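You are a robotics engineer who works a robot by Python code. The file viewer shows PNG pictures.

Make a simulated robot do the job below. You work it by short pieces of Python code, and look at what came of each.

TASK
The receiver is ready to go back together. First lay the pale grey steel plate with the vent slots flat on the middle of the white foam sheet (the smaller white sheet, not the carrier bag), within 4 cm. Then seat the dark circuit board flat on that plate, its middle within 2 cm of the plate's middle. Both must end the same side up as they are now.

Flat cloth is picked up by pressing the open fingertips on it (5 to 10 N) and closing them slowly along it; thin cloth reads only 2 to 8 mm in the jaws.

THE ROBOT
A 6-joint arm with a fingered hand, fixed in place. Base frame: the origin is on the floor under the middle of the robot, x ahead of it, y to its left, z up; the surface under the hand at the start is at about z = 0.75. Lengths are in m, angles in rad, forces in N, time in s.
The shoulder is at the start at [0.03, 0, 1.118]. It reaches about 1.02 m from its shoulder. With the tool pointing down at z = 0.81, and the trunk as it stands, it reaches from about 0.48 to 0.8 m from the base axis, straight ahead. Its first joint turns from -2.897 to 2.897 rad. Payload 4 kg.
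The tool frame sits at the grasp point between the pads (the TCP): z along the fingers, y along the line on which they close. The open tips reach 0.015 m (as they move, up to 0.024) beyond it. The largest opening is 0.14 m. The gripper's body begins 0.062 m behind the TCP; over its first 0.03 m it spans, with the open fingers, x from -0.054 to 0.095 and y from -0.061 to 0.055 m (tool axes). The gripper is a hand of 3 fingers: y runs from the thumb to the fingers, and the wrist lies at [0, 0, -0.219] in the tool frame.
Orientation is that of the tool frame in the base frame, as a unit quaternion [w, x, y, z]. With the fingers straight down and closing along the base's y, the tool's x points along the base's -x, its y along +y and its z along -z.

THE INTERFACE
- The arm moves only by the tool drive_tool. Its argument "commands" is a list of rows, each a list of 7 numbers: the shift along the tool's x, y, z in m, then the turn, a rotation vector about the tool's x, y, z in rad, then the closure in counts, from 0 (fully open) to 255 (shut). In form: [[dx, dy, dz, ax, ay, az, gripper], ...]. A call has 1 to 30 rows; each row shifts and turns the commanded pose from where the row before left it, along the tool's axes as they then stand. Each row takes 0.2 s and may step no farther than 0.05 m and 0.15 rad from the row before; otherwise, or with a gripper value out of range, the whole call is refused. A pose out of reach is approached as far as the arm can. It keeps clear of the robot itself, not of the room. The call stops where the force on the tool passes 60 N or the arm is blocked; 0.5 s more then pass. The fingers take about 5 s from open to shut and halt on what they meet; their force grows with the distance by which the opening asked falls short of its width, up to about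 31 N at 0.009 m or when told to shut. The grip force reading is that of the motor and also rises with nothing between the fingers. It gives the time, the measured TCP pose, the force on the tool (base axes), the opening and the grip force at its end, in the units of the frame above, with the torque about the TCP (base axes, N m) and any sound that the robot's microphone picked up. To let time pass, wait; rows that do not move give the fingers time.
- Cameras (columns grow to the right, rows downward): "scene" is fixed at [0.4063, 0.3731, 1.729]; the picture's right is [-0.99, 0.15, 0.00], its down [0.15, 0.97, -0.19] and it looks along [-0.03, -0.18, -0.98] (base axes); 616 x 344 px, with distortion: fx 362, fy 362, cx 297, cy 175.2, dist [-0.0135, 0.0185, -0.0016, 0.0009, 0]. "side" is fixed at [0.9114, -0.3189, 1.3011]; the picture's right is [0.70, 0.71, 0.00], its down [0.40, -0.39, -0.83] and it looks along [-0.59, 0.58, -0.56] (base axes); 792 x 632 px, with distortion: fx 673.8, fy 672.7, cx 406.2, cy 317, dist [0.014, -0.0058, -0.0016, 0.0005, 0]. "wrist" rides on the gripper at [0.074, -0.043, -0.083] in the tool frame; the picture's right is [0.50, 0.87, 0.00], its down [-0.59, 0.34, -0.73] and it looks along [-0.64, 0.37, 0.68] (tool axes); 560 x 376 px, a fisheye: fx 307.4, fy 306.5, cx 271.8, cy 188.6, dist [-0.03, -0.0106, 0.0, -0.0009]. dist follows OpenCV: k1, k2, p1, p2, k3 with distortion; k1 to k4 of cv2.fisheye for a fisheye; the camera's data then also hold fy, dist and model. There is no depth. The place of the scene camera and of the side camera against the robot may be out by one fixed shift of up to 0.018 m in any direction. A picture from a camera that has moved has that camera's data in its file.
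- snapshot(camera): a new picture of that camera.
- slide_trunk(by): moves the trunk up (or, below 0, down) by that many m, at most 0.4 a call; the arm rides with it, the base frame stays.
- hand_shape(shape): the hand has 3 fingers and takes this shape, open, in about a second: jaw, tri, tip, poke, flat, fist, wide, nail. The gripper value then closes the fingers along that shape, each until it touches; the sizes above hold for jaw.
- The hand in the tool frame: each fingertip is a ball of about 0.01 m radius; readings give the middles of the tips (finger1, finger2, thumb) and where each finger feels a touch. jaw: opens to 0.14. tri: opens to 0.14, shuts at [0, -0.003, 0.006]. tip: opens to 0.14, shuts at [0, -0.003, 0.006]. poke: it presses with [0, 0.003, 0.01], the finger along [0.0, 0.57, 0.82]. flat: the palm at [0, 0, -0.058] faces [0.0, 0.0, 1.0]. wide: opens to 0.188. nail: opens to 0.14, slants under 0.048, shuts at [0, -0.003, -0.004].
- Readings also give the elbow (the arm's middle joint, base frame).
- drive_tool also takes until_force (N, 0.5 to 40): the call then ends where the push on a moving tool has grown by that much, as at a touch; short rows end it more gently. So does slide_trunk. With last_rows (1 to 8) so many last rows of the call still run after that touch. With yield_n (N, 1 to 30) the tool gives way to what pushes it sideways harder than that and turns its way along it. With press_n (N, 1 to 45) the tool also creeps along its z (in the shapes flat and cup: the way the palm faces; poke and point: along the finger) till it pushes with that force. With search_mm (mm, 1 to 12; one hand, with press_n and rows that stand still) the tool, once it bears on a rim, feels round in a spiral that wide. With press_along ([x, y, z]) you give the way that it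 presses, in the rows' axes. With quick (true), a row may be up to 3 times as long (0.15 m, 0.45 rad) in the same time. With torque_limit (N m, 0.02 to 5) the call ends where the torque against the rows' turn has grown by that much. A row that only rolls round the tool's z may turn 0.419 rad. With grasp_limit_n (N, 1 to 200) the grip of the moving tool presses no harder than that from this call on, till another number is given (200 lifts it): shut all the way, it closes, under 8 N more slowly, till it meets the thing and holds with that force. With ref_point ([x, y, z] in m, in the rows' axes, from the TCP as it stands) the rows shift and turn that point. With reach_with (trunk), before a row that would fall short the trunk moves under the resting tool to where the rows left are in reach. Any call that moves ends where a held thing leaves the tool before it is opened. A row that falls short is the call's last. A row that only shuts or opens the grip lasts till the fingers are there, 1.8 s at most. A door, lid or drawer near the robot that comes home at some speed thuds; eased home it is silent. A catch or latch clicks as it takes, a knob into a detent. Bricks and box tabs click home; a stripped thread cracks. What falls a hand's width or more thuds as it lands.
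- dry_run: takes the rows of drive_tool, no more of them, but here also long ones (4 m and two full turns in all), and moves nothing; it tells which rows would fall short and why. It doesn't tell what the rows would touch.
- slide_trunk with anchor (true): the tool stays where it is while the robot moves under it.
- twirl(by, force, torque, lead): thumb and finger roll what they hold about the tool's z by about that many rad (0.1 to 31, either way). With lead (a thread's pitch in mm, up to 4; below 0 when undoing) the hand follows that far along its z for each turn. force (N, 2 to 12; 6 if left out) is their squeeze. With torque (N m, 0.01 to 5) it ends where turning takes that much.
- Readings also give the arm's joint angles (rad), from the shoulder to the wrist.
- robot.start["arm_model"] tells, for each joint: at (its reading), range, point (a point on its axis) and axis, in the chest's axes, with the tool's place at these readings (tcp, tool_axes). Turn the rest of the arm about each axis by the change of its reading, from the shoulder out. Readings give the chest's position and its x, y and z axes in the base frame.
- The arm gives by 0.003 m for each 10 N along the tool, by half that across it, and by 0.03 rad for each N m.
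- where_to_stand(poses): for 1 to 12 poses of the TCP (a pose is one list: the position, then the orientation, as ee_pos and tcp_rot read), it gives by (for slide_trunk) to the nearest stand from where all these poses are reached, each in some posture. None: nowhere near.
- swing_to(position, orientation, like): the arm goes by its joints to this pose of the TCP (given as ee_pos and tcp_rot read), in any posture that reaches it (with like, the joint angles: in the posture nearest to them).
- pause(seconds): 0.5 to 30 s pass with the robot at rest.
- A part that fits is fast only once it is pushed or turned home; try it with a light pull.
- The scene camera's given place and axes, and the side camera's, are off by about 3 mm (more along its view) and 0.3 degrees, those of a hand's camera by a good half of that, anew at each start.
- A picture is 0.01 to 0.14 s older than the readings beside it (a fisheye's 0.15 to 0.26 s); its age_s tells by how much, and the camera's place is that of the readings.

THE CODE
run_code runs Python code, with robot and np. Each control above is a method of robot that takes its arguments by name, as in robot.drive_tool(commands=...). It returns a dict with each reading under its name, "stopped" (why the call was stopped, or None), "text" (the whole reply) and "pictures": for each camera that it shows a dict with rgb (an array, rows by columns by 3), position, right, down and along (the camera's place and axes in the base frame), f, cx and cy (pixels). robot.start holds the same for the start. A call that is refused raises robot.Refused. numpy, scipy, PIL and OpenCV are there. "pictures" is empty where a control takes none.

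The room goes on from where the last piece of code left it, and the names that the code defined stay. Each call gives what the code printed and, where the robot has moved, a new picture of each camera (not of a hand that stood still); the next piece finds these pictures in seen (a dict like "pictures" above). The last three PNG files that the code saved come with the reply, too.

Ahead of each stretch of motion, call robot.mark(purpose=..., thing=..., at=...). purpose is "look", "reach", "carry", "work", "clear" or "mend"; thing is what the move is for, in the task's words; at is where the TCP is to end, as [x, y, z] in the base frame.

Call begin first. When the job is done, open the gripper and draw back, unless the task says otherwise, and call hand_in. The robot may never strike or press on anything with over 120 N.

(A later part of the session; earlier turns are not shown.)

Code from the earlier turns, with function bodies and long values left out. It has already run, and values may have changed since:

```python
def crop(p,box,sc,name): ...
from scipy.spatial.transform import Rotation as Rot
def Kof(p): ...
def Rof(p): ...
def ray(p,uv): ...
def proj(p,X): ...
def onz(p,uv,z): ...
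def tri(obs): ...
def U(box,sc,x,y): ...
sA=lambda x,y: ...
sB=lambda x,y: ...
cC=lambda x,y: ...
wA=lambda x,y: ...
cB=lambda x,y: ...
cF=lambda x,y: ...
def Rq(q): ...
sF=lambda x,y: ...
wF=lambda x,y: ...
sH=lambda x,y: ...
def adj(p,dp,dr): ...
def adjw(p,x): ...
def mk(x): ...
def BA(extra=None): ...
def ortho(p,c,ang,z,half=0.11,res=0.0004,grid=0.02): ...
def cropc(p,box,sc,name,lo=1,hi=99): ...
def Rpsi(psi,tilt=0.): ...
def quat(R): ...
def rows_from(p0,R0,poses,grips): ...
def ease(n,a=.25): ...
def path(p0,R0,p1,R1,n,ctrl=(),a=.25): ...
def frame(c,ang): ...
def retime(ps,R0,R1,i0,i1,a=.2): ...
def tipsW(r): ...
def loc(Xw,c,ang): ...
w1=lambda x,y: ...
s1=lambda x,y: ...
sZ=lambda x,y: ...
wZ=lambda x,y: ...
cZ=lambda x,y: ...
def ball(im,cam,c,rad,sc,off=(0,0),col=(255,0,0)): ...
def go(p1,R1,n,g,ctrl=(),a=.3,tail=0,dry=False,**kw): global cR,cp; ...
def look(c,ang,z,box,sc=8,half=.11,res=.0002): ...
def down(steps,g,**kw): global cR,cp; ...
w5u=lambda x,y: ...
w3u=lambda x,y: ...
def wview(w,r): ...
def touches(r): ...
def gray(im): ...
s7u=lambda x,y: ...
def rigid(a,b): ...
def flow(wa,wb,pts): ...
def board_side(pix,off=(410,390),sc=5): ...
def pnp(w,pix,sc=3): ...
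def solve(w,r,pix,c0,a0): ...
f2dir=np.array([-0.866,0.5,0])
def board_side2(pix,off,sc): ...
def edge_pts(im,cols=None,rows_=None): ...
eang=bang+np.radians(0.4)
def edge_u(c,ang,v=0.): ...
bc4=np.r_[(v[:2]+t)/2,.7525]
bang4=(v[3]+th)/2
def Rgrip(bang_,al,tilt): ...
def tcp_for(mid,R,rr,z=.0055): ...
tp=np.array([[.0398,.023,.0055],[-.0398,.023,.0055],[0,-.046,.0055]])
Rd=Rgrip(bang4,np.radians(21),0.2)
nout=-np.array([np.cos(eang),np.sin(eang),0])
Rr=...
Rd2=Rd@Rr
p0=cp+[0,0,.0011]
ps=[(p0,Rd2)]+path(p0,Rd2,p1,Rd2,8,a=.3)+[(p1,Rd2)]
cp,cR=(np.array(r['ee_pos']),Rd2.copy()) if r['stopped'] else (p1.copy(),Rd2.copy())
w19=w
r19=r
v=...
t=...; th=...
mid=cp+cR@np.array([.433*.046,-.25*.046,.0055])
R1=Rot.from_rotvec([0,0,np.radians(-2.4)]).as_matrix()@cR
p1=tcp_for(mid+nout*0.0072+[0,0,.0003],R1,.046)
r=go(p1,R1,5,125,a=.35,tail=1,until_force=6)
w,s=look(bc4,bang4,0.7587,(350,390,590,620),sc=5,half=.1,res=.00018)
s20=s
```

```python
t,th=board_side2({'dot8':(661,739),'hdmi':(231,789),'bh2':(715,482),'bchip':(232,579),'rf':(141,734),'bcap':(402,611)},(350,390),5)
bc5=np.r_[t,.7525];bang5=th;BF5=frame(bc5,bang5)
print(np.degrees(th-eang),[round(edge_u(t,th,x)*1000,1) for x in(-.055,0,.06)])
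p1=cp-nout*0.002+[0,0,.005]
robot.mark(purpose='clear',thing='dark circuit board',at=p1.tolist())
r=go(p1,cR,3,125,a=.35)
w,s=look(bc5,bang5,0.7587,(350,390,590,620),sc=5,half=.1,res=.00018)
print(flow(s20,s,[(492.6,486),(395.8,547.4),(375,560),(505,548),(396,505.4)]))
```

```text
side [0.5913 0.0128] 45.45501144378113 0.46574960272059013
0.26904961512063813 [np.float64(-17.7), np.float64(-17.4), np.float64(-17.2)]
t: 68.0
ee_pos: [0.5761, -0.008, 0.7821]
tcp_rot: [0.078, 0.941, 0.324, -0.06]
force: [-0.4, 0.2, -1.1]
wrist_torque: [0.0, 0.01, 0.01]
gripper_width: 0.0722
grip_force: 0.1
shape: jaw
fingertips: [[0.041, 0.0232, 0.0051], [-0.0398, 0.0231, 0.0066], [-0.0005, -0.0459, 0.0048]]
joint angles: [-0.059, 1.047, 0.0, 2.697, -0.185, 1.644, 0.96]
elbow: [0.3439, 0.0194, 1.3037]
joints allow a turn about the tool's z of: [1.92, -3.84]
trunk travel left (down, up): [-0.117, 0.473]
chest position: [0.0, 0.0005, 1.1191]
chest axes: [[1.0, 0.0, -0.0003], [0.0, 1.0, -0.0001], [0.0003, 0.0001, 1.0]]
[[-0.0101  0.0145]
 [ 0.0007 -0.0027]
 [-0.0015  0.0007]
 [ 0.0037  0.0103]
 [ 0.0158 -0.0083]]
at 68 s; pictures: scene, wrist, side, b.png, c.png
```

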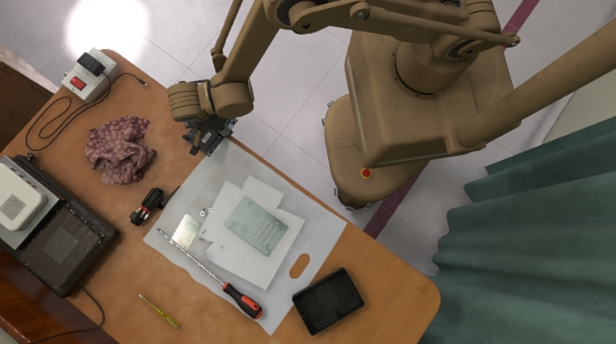

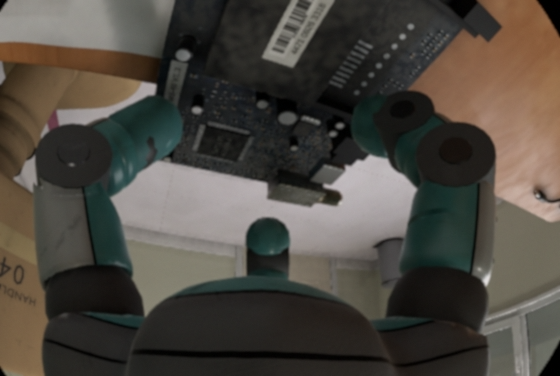

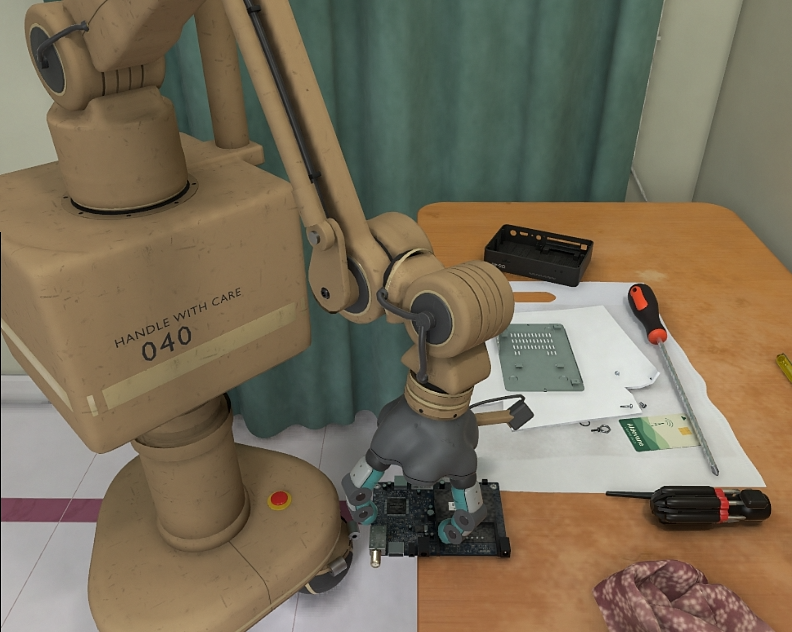

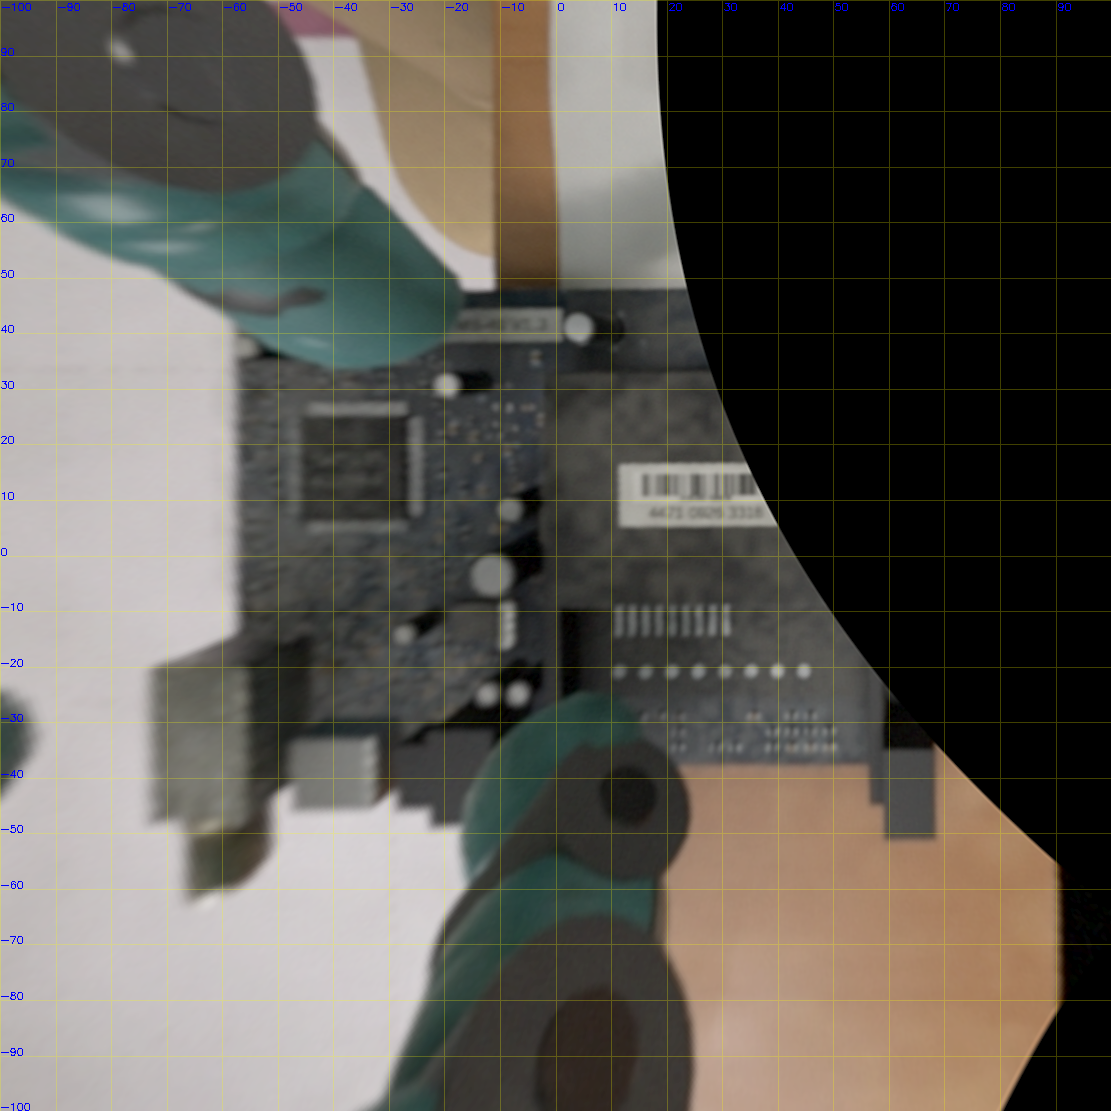

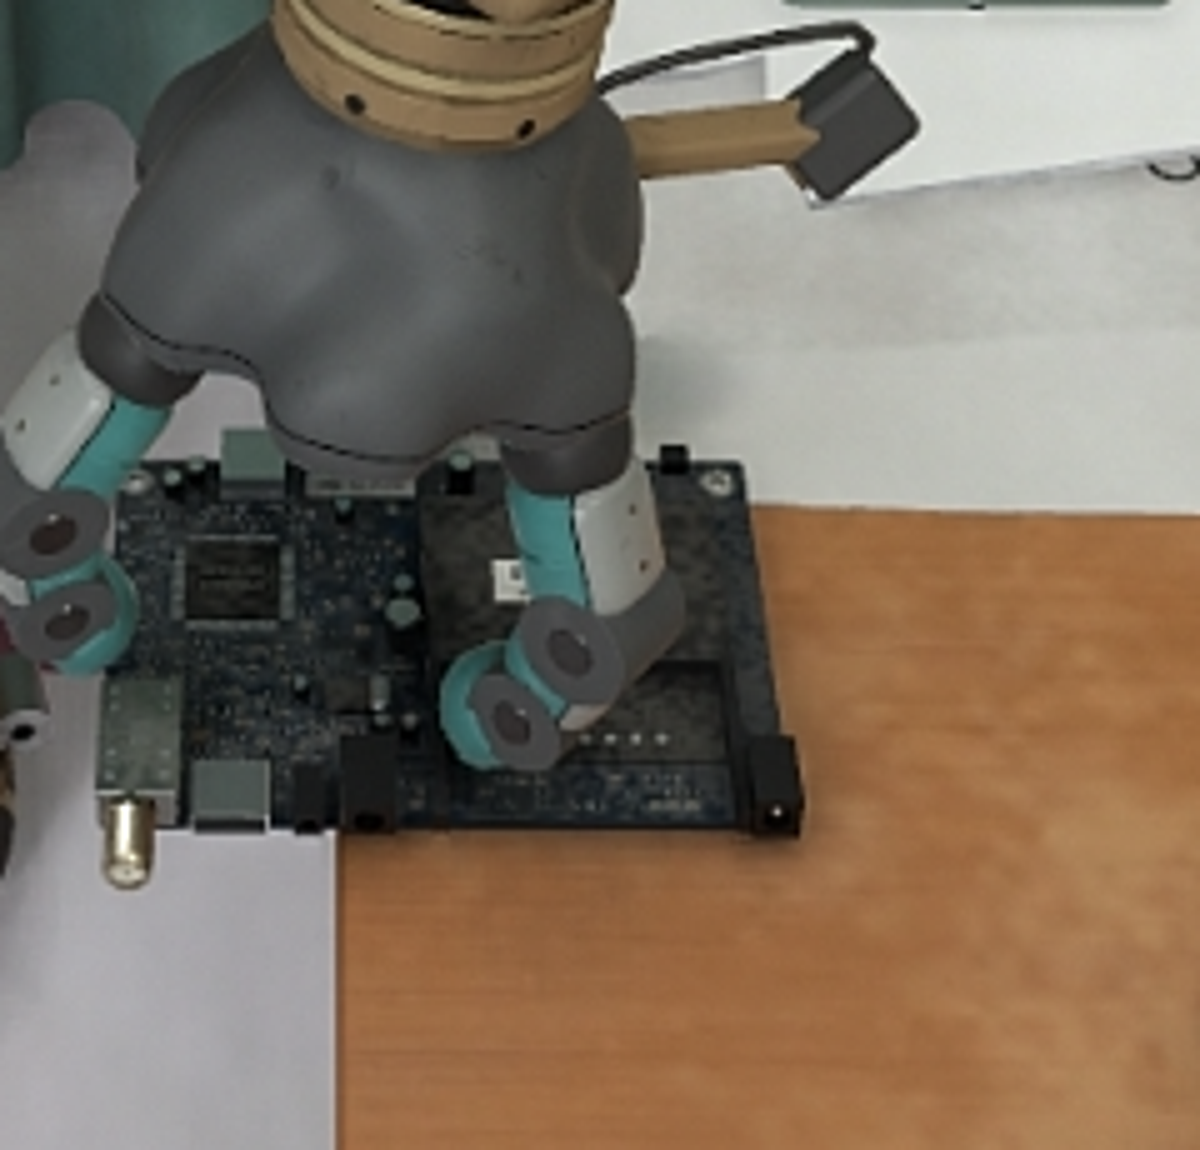

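```python
Re=Rgrip(bang5,np.radians(0.7),0.24)
Ge=tcp_for(BF5(-0.030,0.0027,0.776),Re,.0733)
n=14
ps=retime(path(cp,cR,Ge,Re,n,[cp+[0,0,.035],Ge+[0,0,.028]],.12),cR,Re,2,11,.3)+[(Ge,Re)]
gs=[125,125]+[28]*(len(ps)-2)
for i,(p,R) in enumerate(ps):
    rr=min(.0733,.046+max(0,i-2)*.0028);print(((loc(p+(tp*[rr/.046,rr/.046,1])@R.T,bc5,bang5)-[0,0,.7525])*1000).round(0).tolist())
rows=rows_from(cp,cR,ps,gs)
txt=robot.dry_run(commands=rows+rows_from(Ge,Re,[(Ge-[0,0,.026],Re)],[28]))['text'];print(txt)
if txt.startswith('every row'):
    robot.mark(purpose='reach',thing='dark circuit board',at=(Ge-[0,0,.0245]).tolist())
    r=robot.drive_tool(commands=rows);print(r['text']);cp,cR=Ge.copy(),Re.copy()
    print((loc(tipsW(r),bc5,bang5)*1000).round(1))
    w,s=look(bc5,bang5,0.7587,(310,390,550,620),sc=5,half=.1,res=.00018);wview(w,r);w21=w;r21=r;s21=s
```

```text
[[10.0, -32.0, 23.0], [-67.0, -21.0, 36.0], [-20.0, 42.0, 22.0]]
[[10.0, -32.0, 28.0], [-68.0, -21.0, 41.0], [-21.0, 42.0, 27.0]]
[[8.0, -32.0, 33.0], [-70.0, -20.0, 47.0], [-21.0, 42.0, 32.0]]
[[7.0, -35.0, 38.0], [-75.0, -19.0, 52.0], [-22.0, 45.0, 37.0]]
[[3.0, -38.0, 42.0], [-82.0, -17.0, 58.0], [-22.0, 47.0, 41.0]]
[[-1.0, -42.0, 45.0], [-90.0, -14.0, 62.0], [-23.0, 50.0, 44.0]]
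[[-7.0, -45.0, 46.0], [-98.0, -11.0, 65.0], [-24.0, 53.0, 46.0]]
[[-14.0, -49.0, 46.0], [-107.0, -7.0, 66.0], [-26.0, 55.0, 46.0]]
[[-21.0, -52.0, 44.0], [-115.0, -3.0, 66.0], [-27.0, 57.0, 44.0]]
[[-26.0, -55.0, 40.0], [-123.0, -0.0, 64.0], [-29.0, 59.0, 40.0]]
[[-29.0, -57.0, 36.0], [-129.0, 1.0, 60.0], [-30.0, 61.0, 36.0]]
[[-29.0, -59.0, 30.0], [-134.0, 1.0, 56.0], [-31.0, 64.0, 30.0]]
[[-29.0, -61.0, 25.0], [-137.0, 1.0, 51.0], [-31.0, 66.0, 25.0]]
[[-29.0, -61.0, 24.0], [-137.0, 1.0, 50.0], [-31.0, 66.0, 23.0]]
[[-29.0, -61.0, 24.0], [-137.0, 1.0, 50.0], [-31.0, 66.0, 23.0]]
every row is in reach
fingertips at the last pose, as now bent (base frame): [[0.588, -0.044, 0.753], [0.512, -0.065, 0.769], [0.53, 0.011, 0.753]]
t: 71.3
ee_pos: [0.5447, -0.0315, 0.7892]
tcp_rot: [0.072, 0.983, 0.141, -0.092]
force: [0.4, 0.0, -0.2]
wrist_torque: [0.0, -0.02, -0.02]
gripper_width: 0.1238
grip_force: 0.1
shape: jaw
fingertips: [[0.0628, 0.0364, 0.0061], [-0.0624, 0.0362, 0.0057], [0.0, -0.073, 0.0064]]
joint angles: [-0.01, 1.019, 0.0, 2.716, -0.171, 1.733, 1.285]
elbow: [0.3382, 0.0026, 1.3092]
joints allow a turn about the tool's z of: [1.571, -4.189]
trunk travel left (down, up): [-0.117, 0.473]
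chest position: [0.0001, 0.0005, 1.1191]
chest axes: [[1.0, 0.0, -0.0003], [0.0, 1.0, 0.0], [0.0003, 0.0, 1.0]]
[[ -29.5  -60.3  774.8]
 [-135.7    0.9  800.4]
 [ -31.2   65.9  774.5]]
at 71 s; pictures: scene, wrist, side, b.png, c.png, a.png
```

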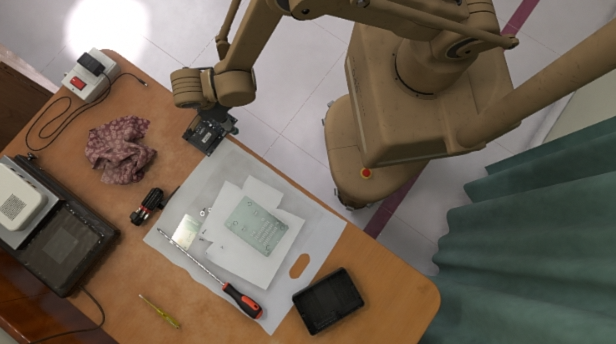

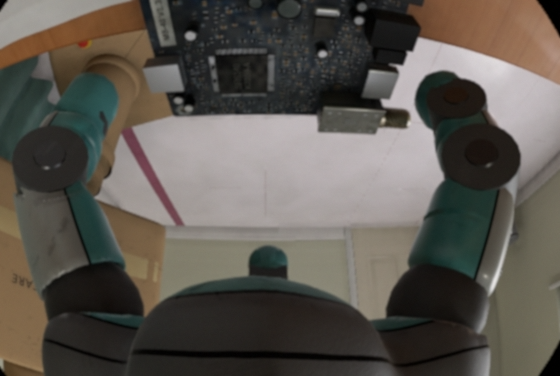

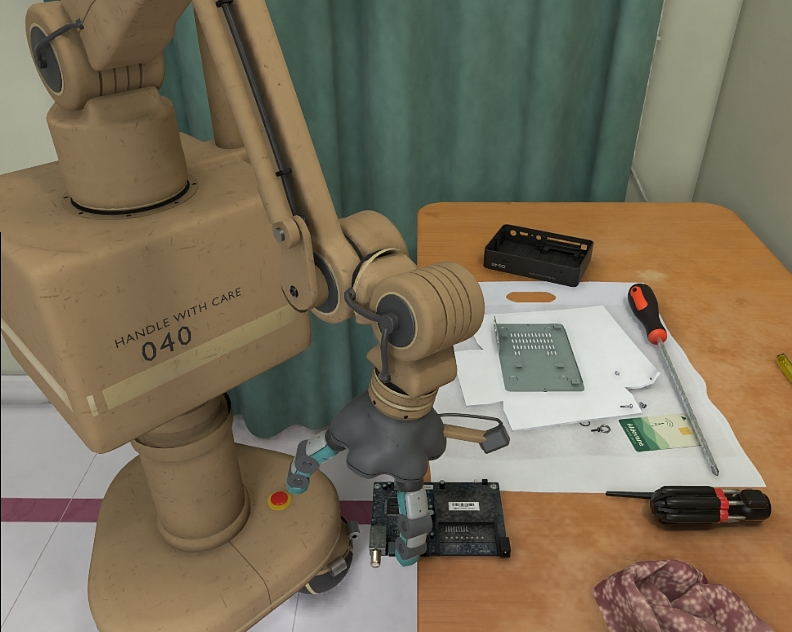

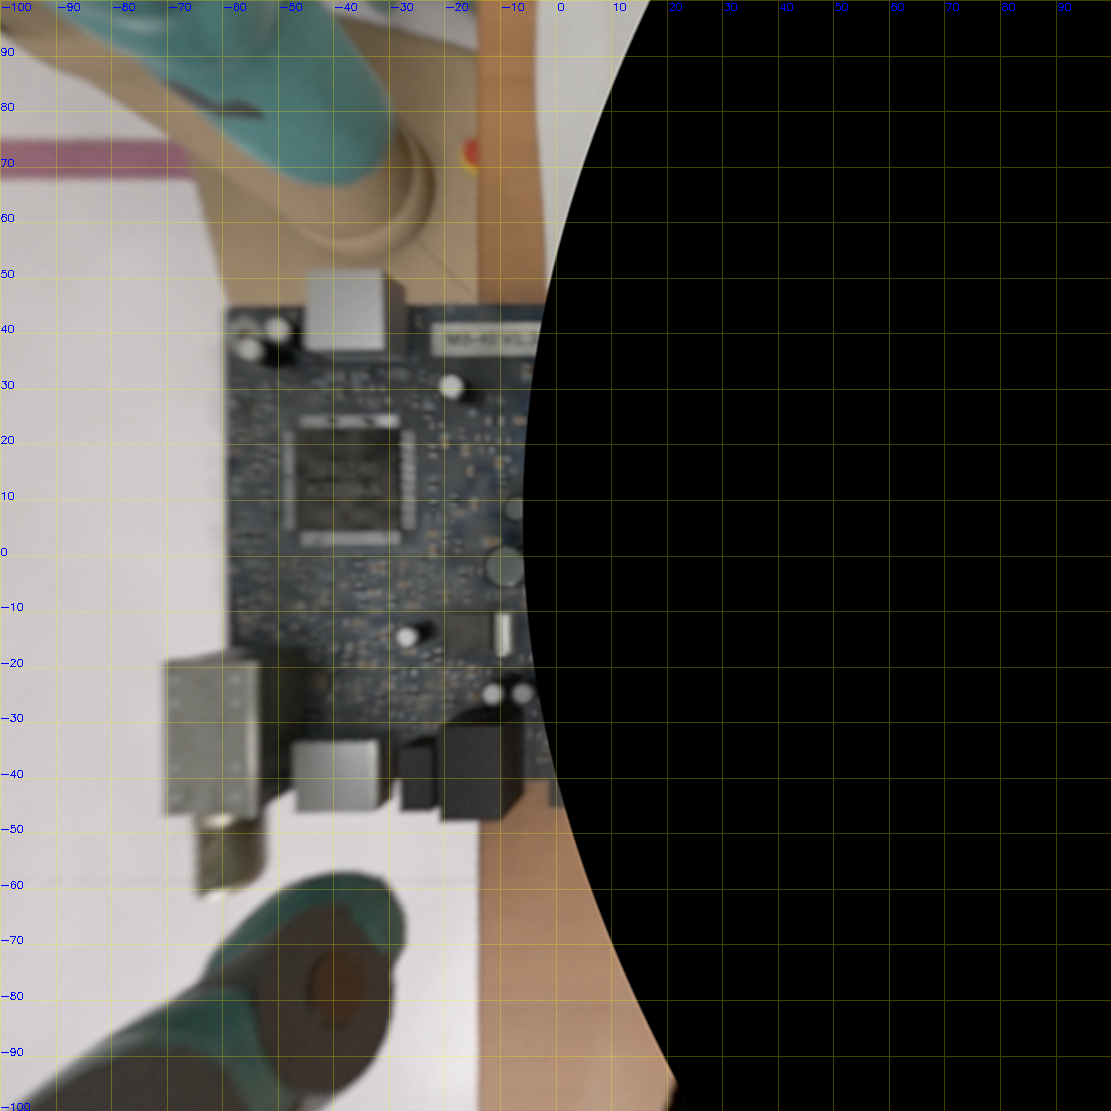

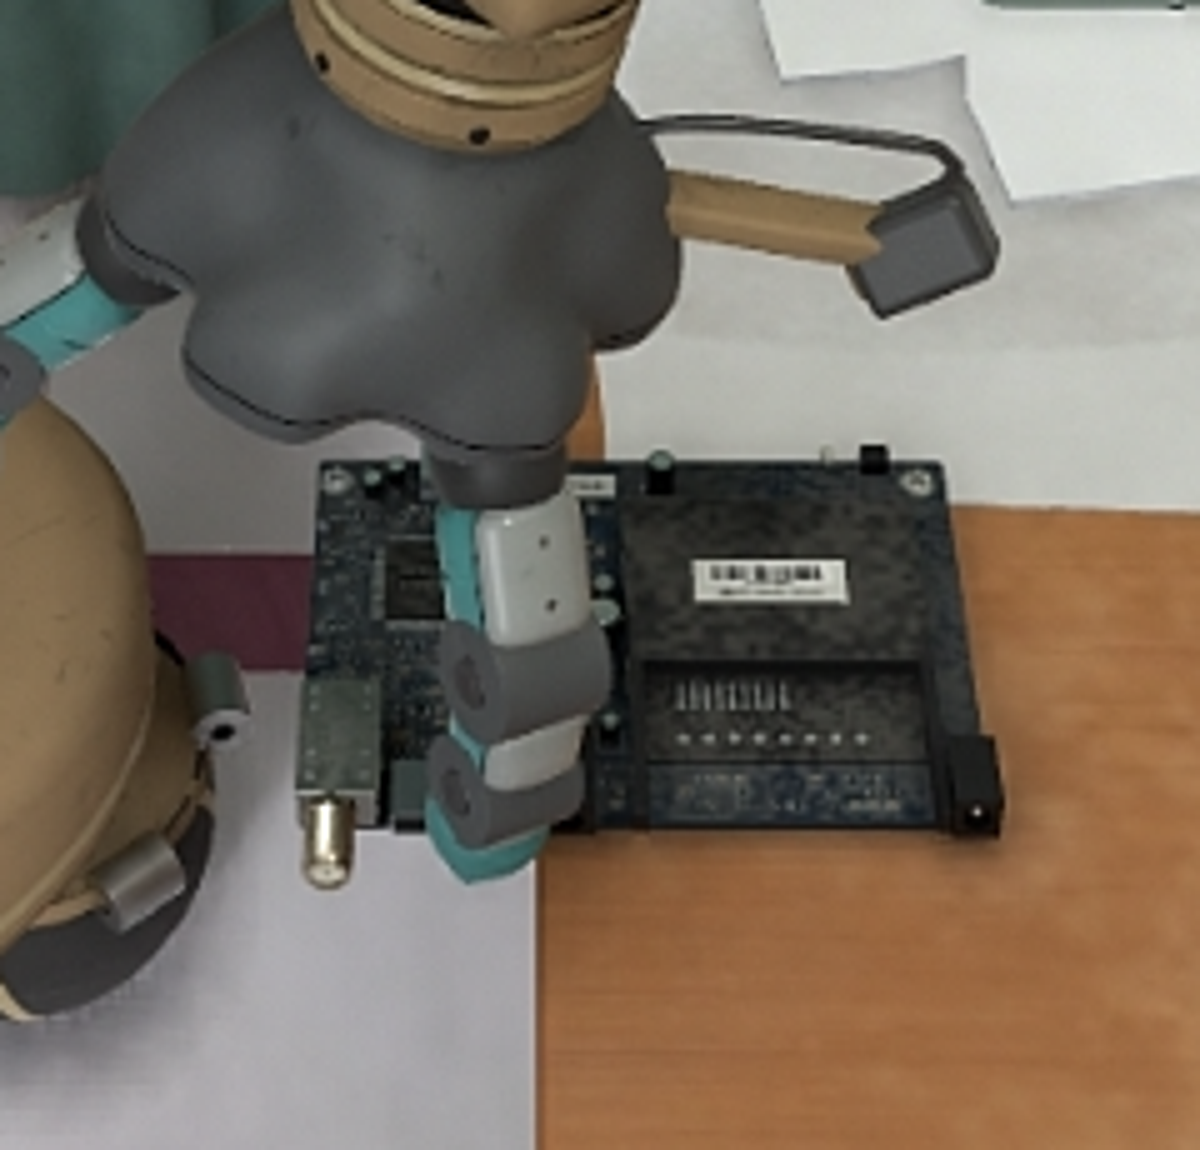

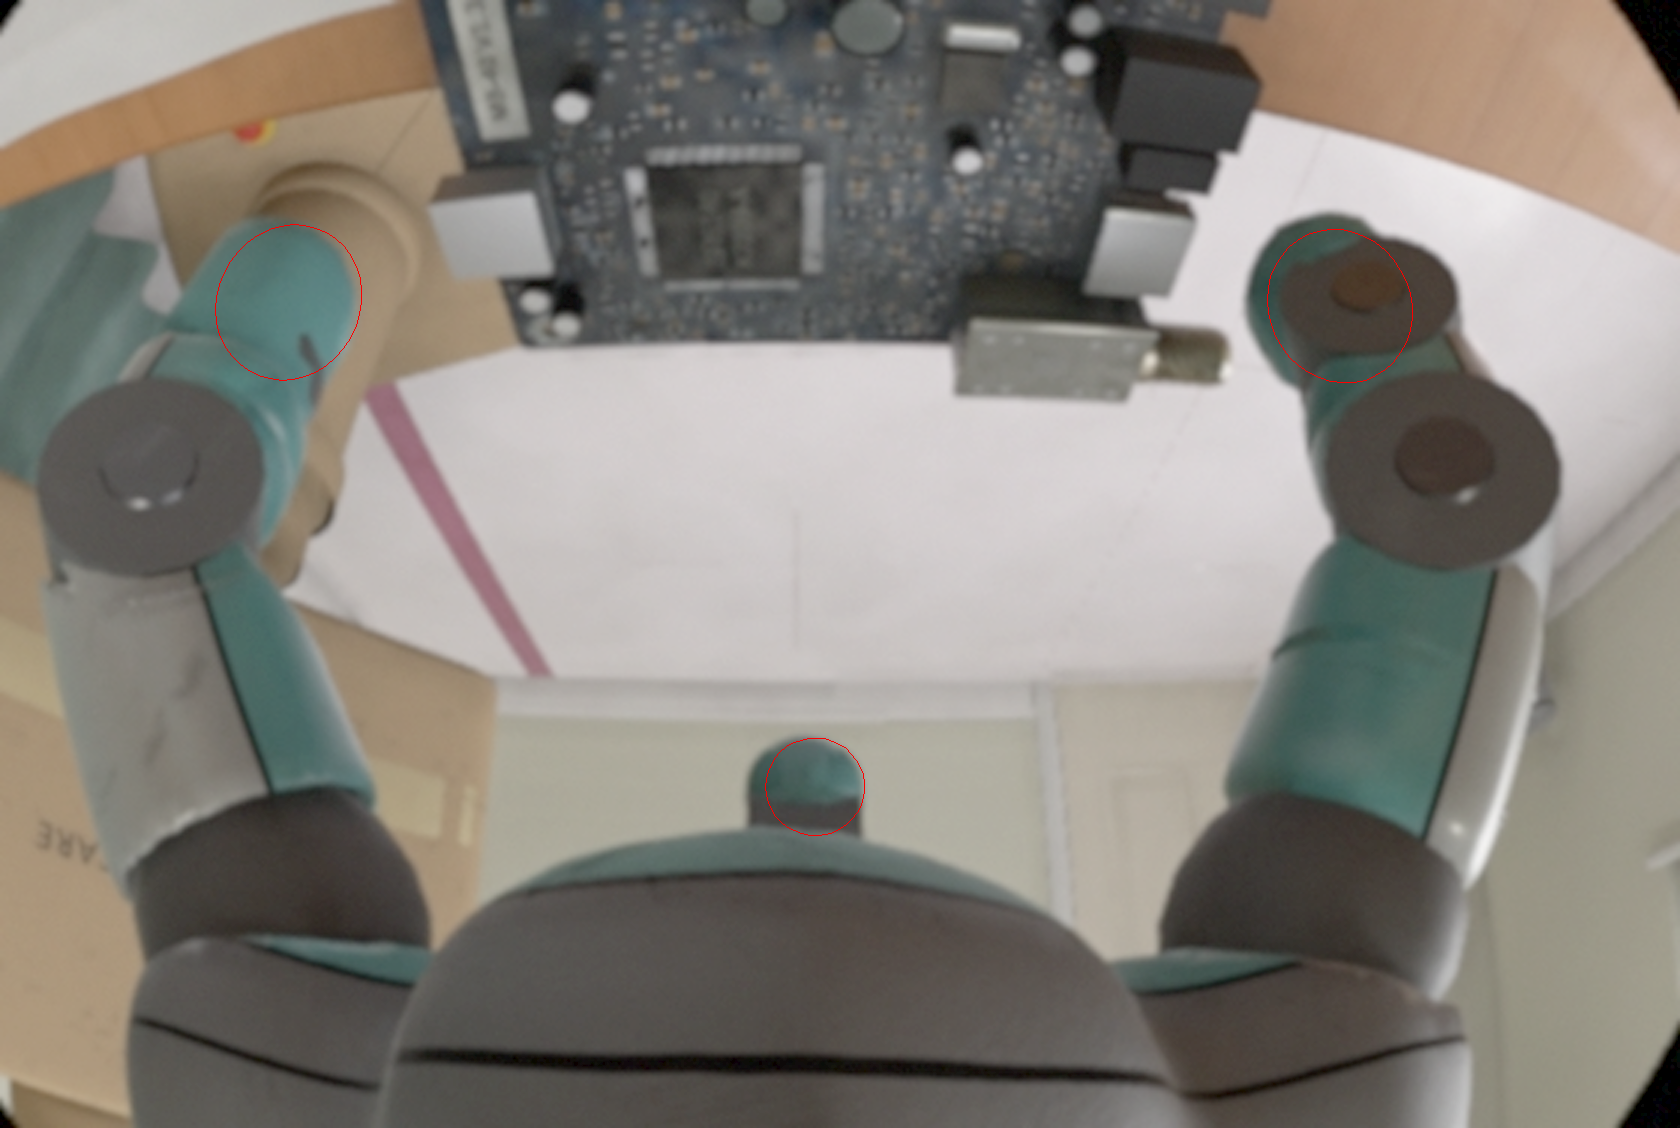

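```python
SP=[(492.6,486),(375,560),(505,548),(463.5,506),(377,485.5)]
ev=np.array([-np.sin(bang5),np.cos(bang5),0])
p1=cp+nout*0.001-ev*0.0006-[0,0,.015]
r=go(p1,cR,6,28,ctrl=[cp+nout*.001-ev*.0006-[0,0,.003]],a=.25,until_force=2.5)
s=robot.snapshot(camera='side')['pictures']['side'];fl=flow(s21,s,SP);print(fl)
print((loc(tipsW(r),bc5,bang5)*1000).round(1))
w,s=look(bc5,bang5,0.7587,(310,390,550,620),sc=5,half=.1,res=.00018);wview(w,r);w22=w;r22=r;s22=s
```

```text
t: 72.7
ee_pos: [0.5436, -0.0319, 0.7753]
tcp_rot: [0.072, 0.983, 0.141, -0.092]
force: [-0.1, 0.2, -1.0]
wrist_torque: [0.0, -0.05, -0.02]
gripper_width: 0.1238
grip_force: 0.0
shape: jaw
fingertips: [[0.0628, 0.0364, 0.0061], [-0.0624, 0.0362, 0.0057], [0.0, -0.073, 0.0064]]
joint angles: [-0.009, 1.058, 0.0, 2.737, -0.171, 1.733, 1.283]
elbow: [0.3453, 0.0035, 1.2977]
joints allow a turn about the tool's z of: [1.571, -4.189]
trunk travel left (down, up): [-0.117, 0.473]
chest position: [0.0001, 0.0005, 1.1191]
chest axes: [[1.0, 0.0, -0.0004], [0.0, 1.0, -0.0001], [0.0004, 0.0001, 1.0]]
[[-0.0023 -0.0007]
 [ 0.0217  0.0026]
 [-0.0049 -0.0128]
 [ 0.0442  0.062 ]
 [ 0.6246 -4.0926]]
[[ -30.6  -59.8  760.9]
 [-136.8    1.4  786.5]
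 [ -32.3   66.4  760.6]]
at 73 s; pictures: scene, wrist, side, b.png, c.png, a.png
```

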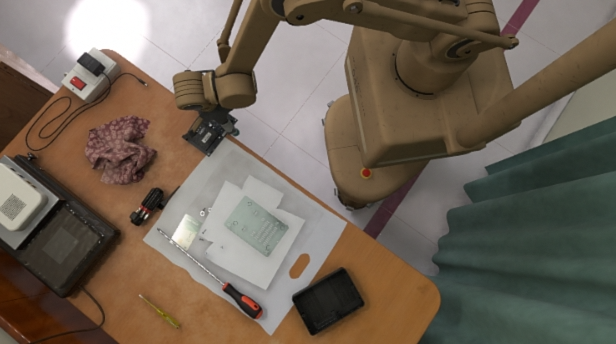

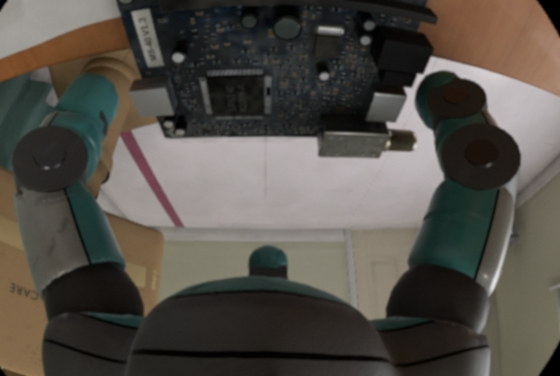

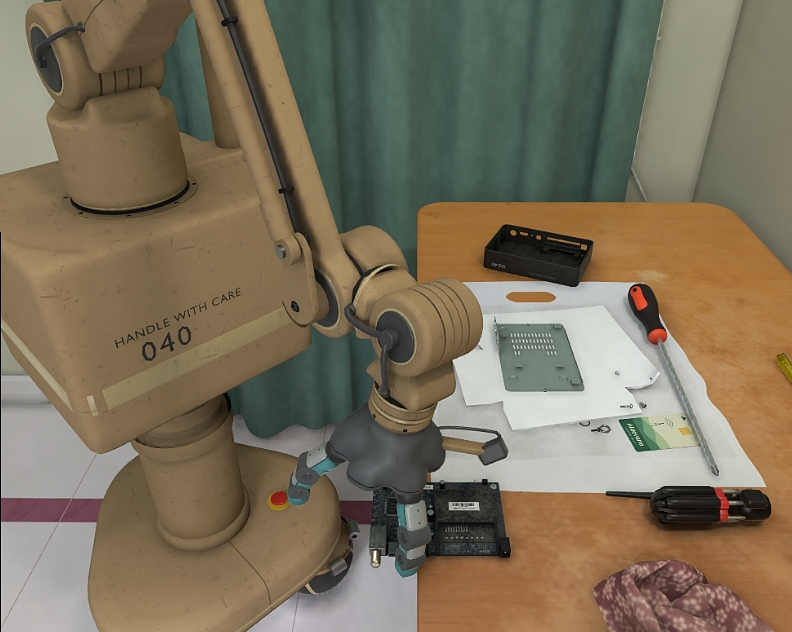

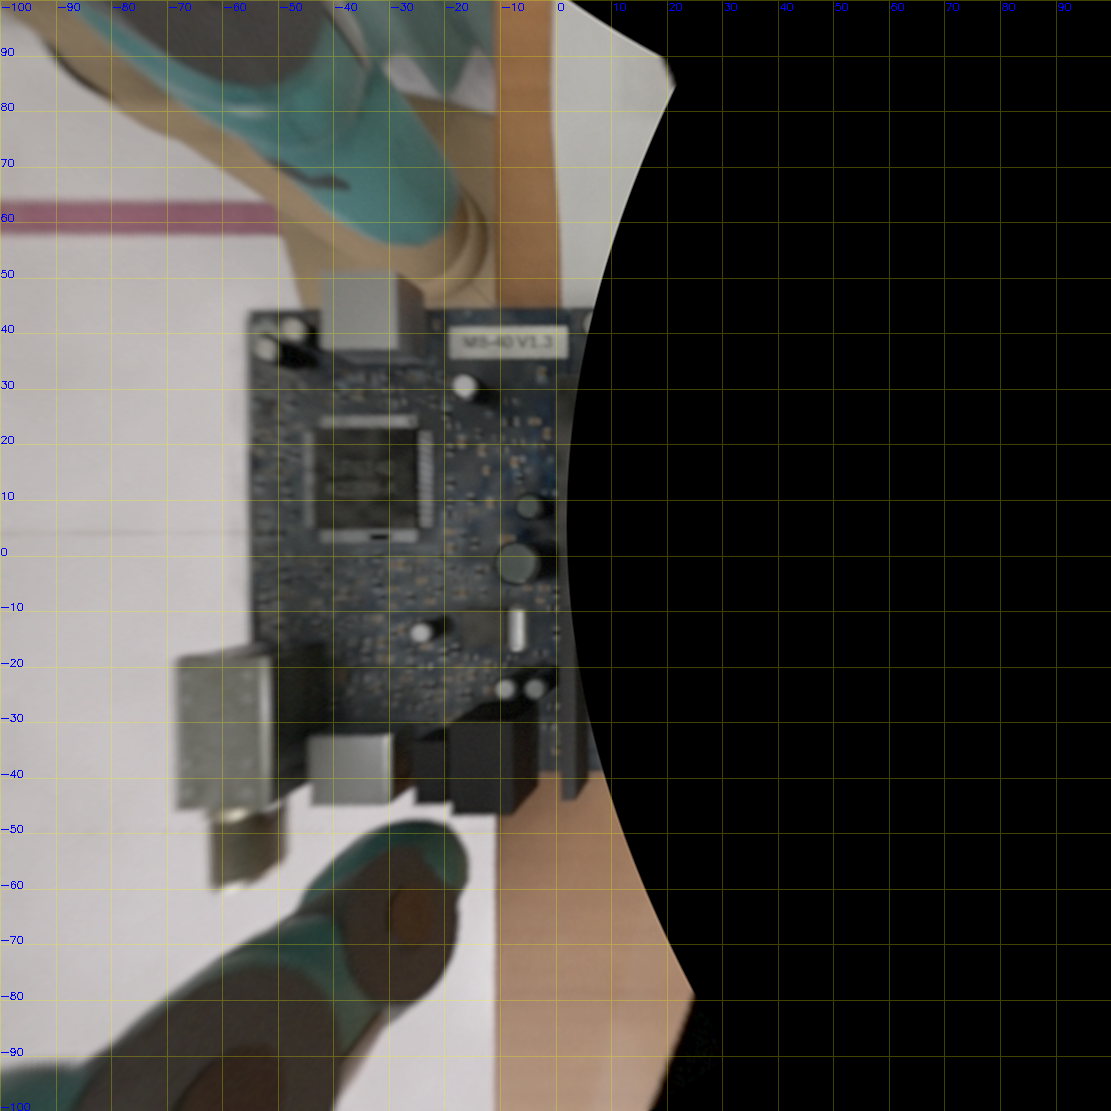

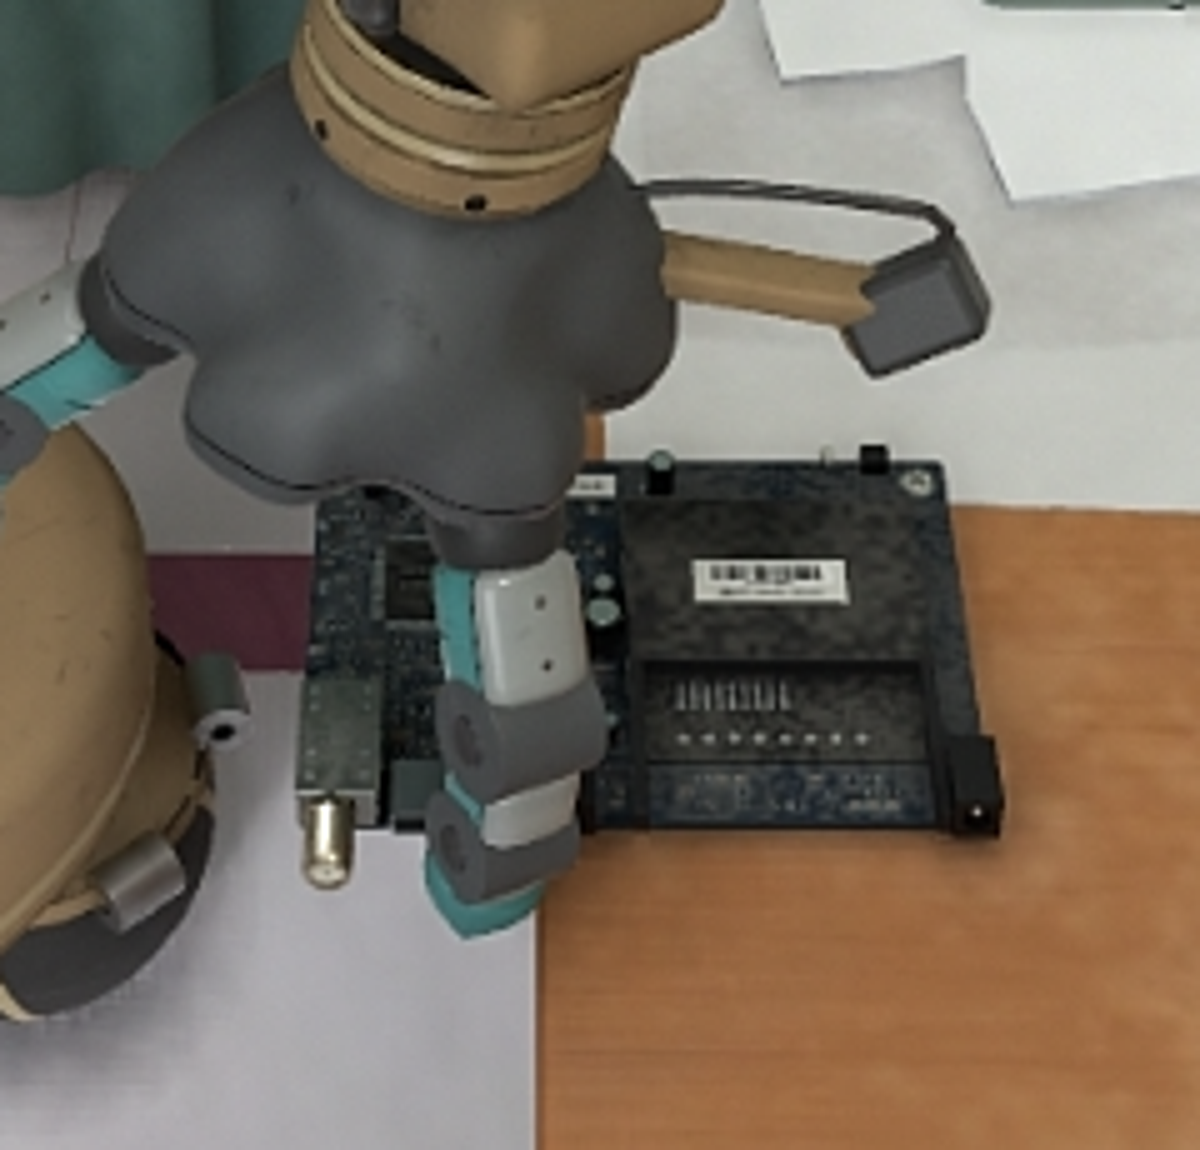

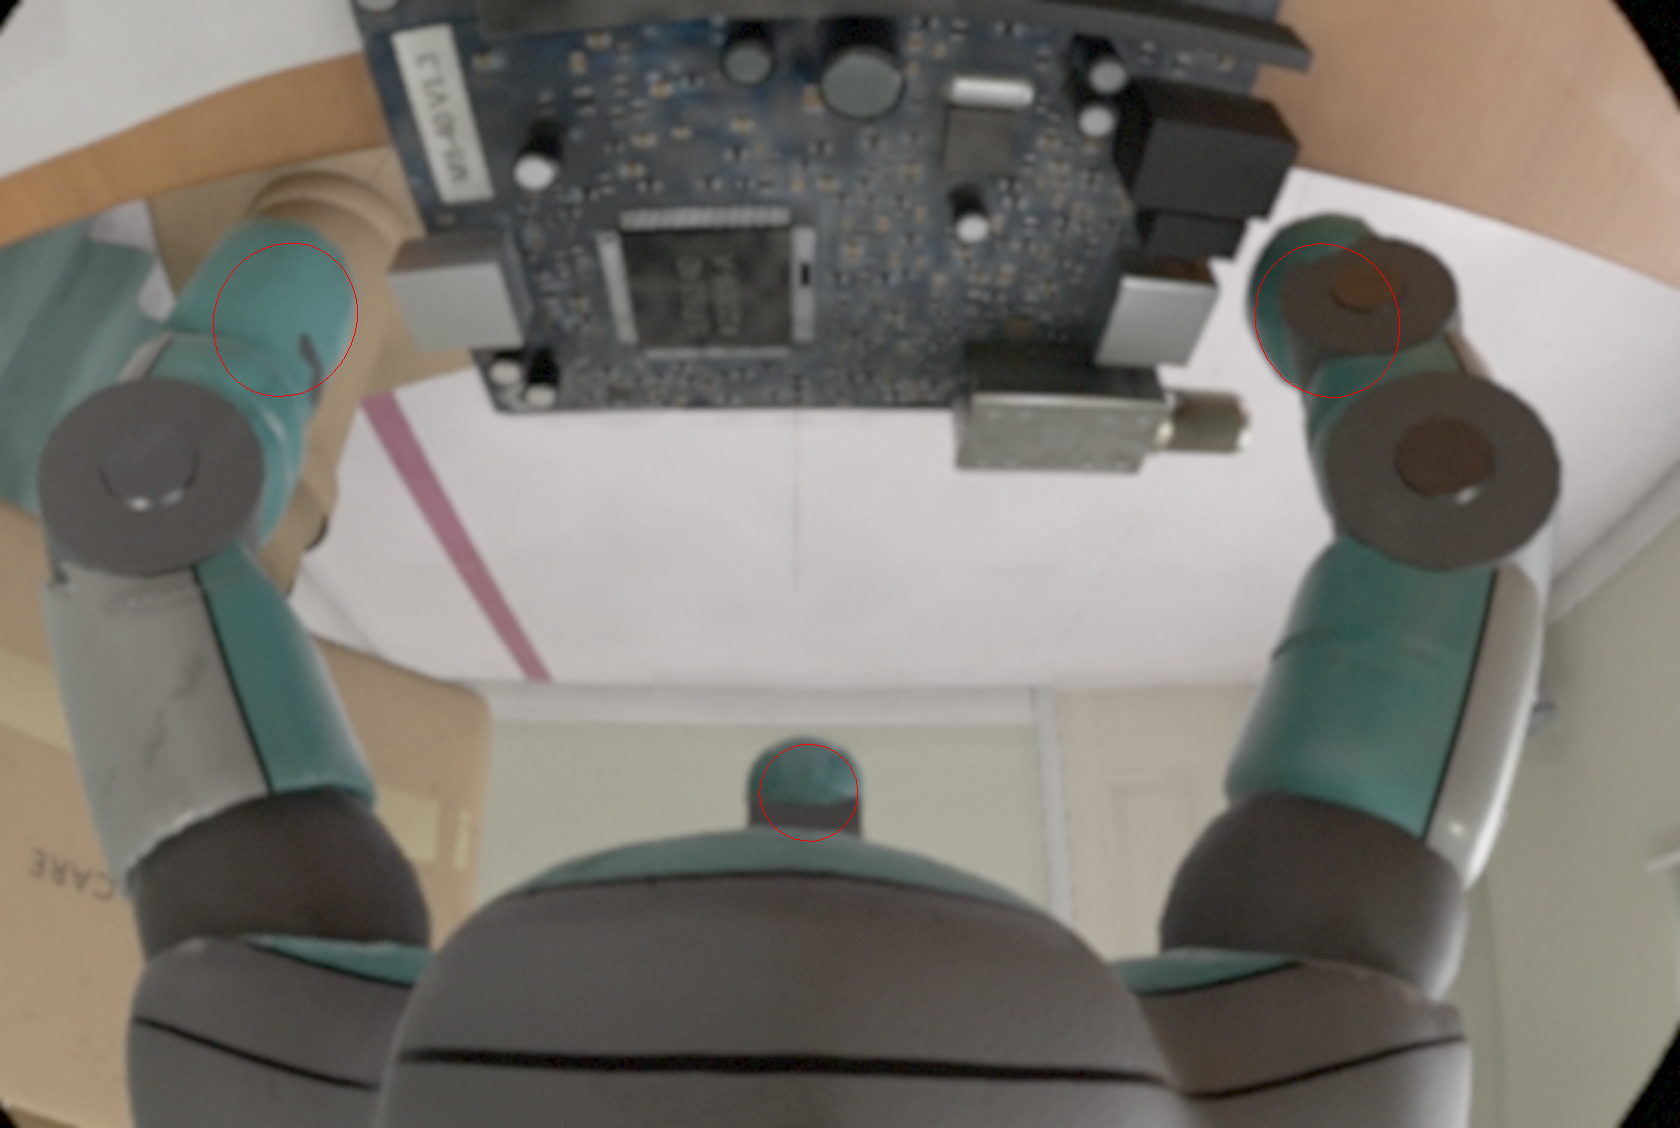

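```python
p1=cp-ev*0.0006+nout*0.0003-[0,0,.009]
r=go(p1,cR,6,28,a=.25,until_force=2.5)
s=robot.snapshot(camera='side')['pictures']['side'];fl=flow(s21,s,SP[:4]);print(fl)
print((loc(tipsW(r),bc5,bang5)*1000).round(1));touches(r)
w,s=look(bc5,bang5,0.7525,(310,390,550,620),sc=5,half=.1,res=.00018);wview(w,r);w23=w;r23=r;s23=s
```

```text
t: 74.2
ee_pos: [0.5435, -0.0336, 0.7664]
tcp_rot: [0.073, 0.983, 0.141, -0.093]
force: [0.5, 0.0, -0.2]
wrist_torque: [0.01, -0.09, -0.03]
gripper_width: 0.1238
grip_force: 0.1
shape: jaw
fingertips: [[0.0628, 0.0364, 0.0061], [-0.0624, 0.0362, 0.0057], [0.0, -0.073, 0.0064]]
joint angles: [-0.007, 1.08, 0.0, 2.751, -0.173, 1.733, 1.281]
elbow: [0.3512, 0.0029, 1.2906]
joints allow a turn about the tool's z of: [1.571, -4.189]
trunk travel left (down, up): [-0.117, 0.473]
chest position: [0.0001, 0.0005, 1.1191]
chest axes: [[1.0, 0.0, -0.0004], [0.0, 1.0, -0.0001], [0.0004, 0.0001, 1.0]]
[[-0.0082 -0.0088]
 [ 0.0271  0.0043]
 [-0.0112 -0.0064]
 [ 0.0738  0.0843]]
[[ -31.9  -60.9  752. ]
 [-138.     0.3  777.8]
 [ -33.6   65.3  751.6]]
at 74 s; pictures: scene, wrist, side, b.png, c.png, a.png
```

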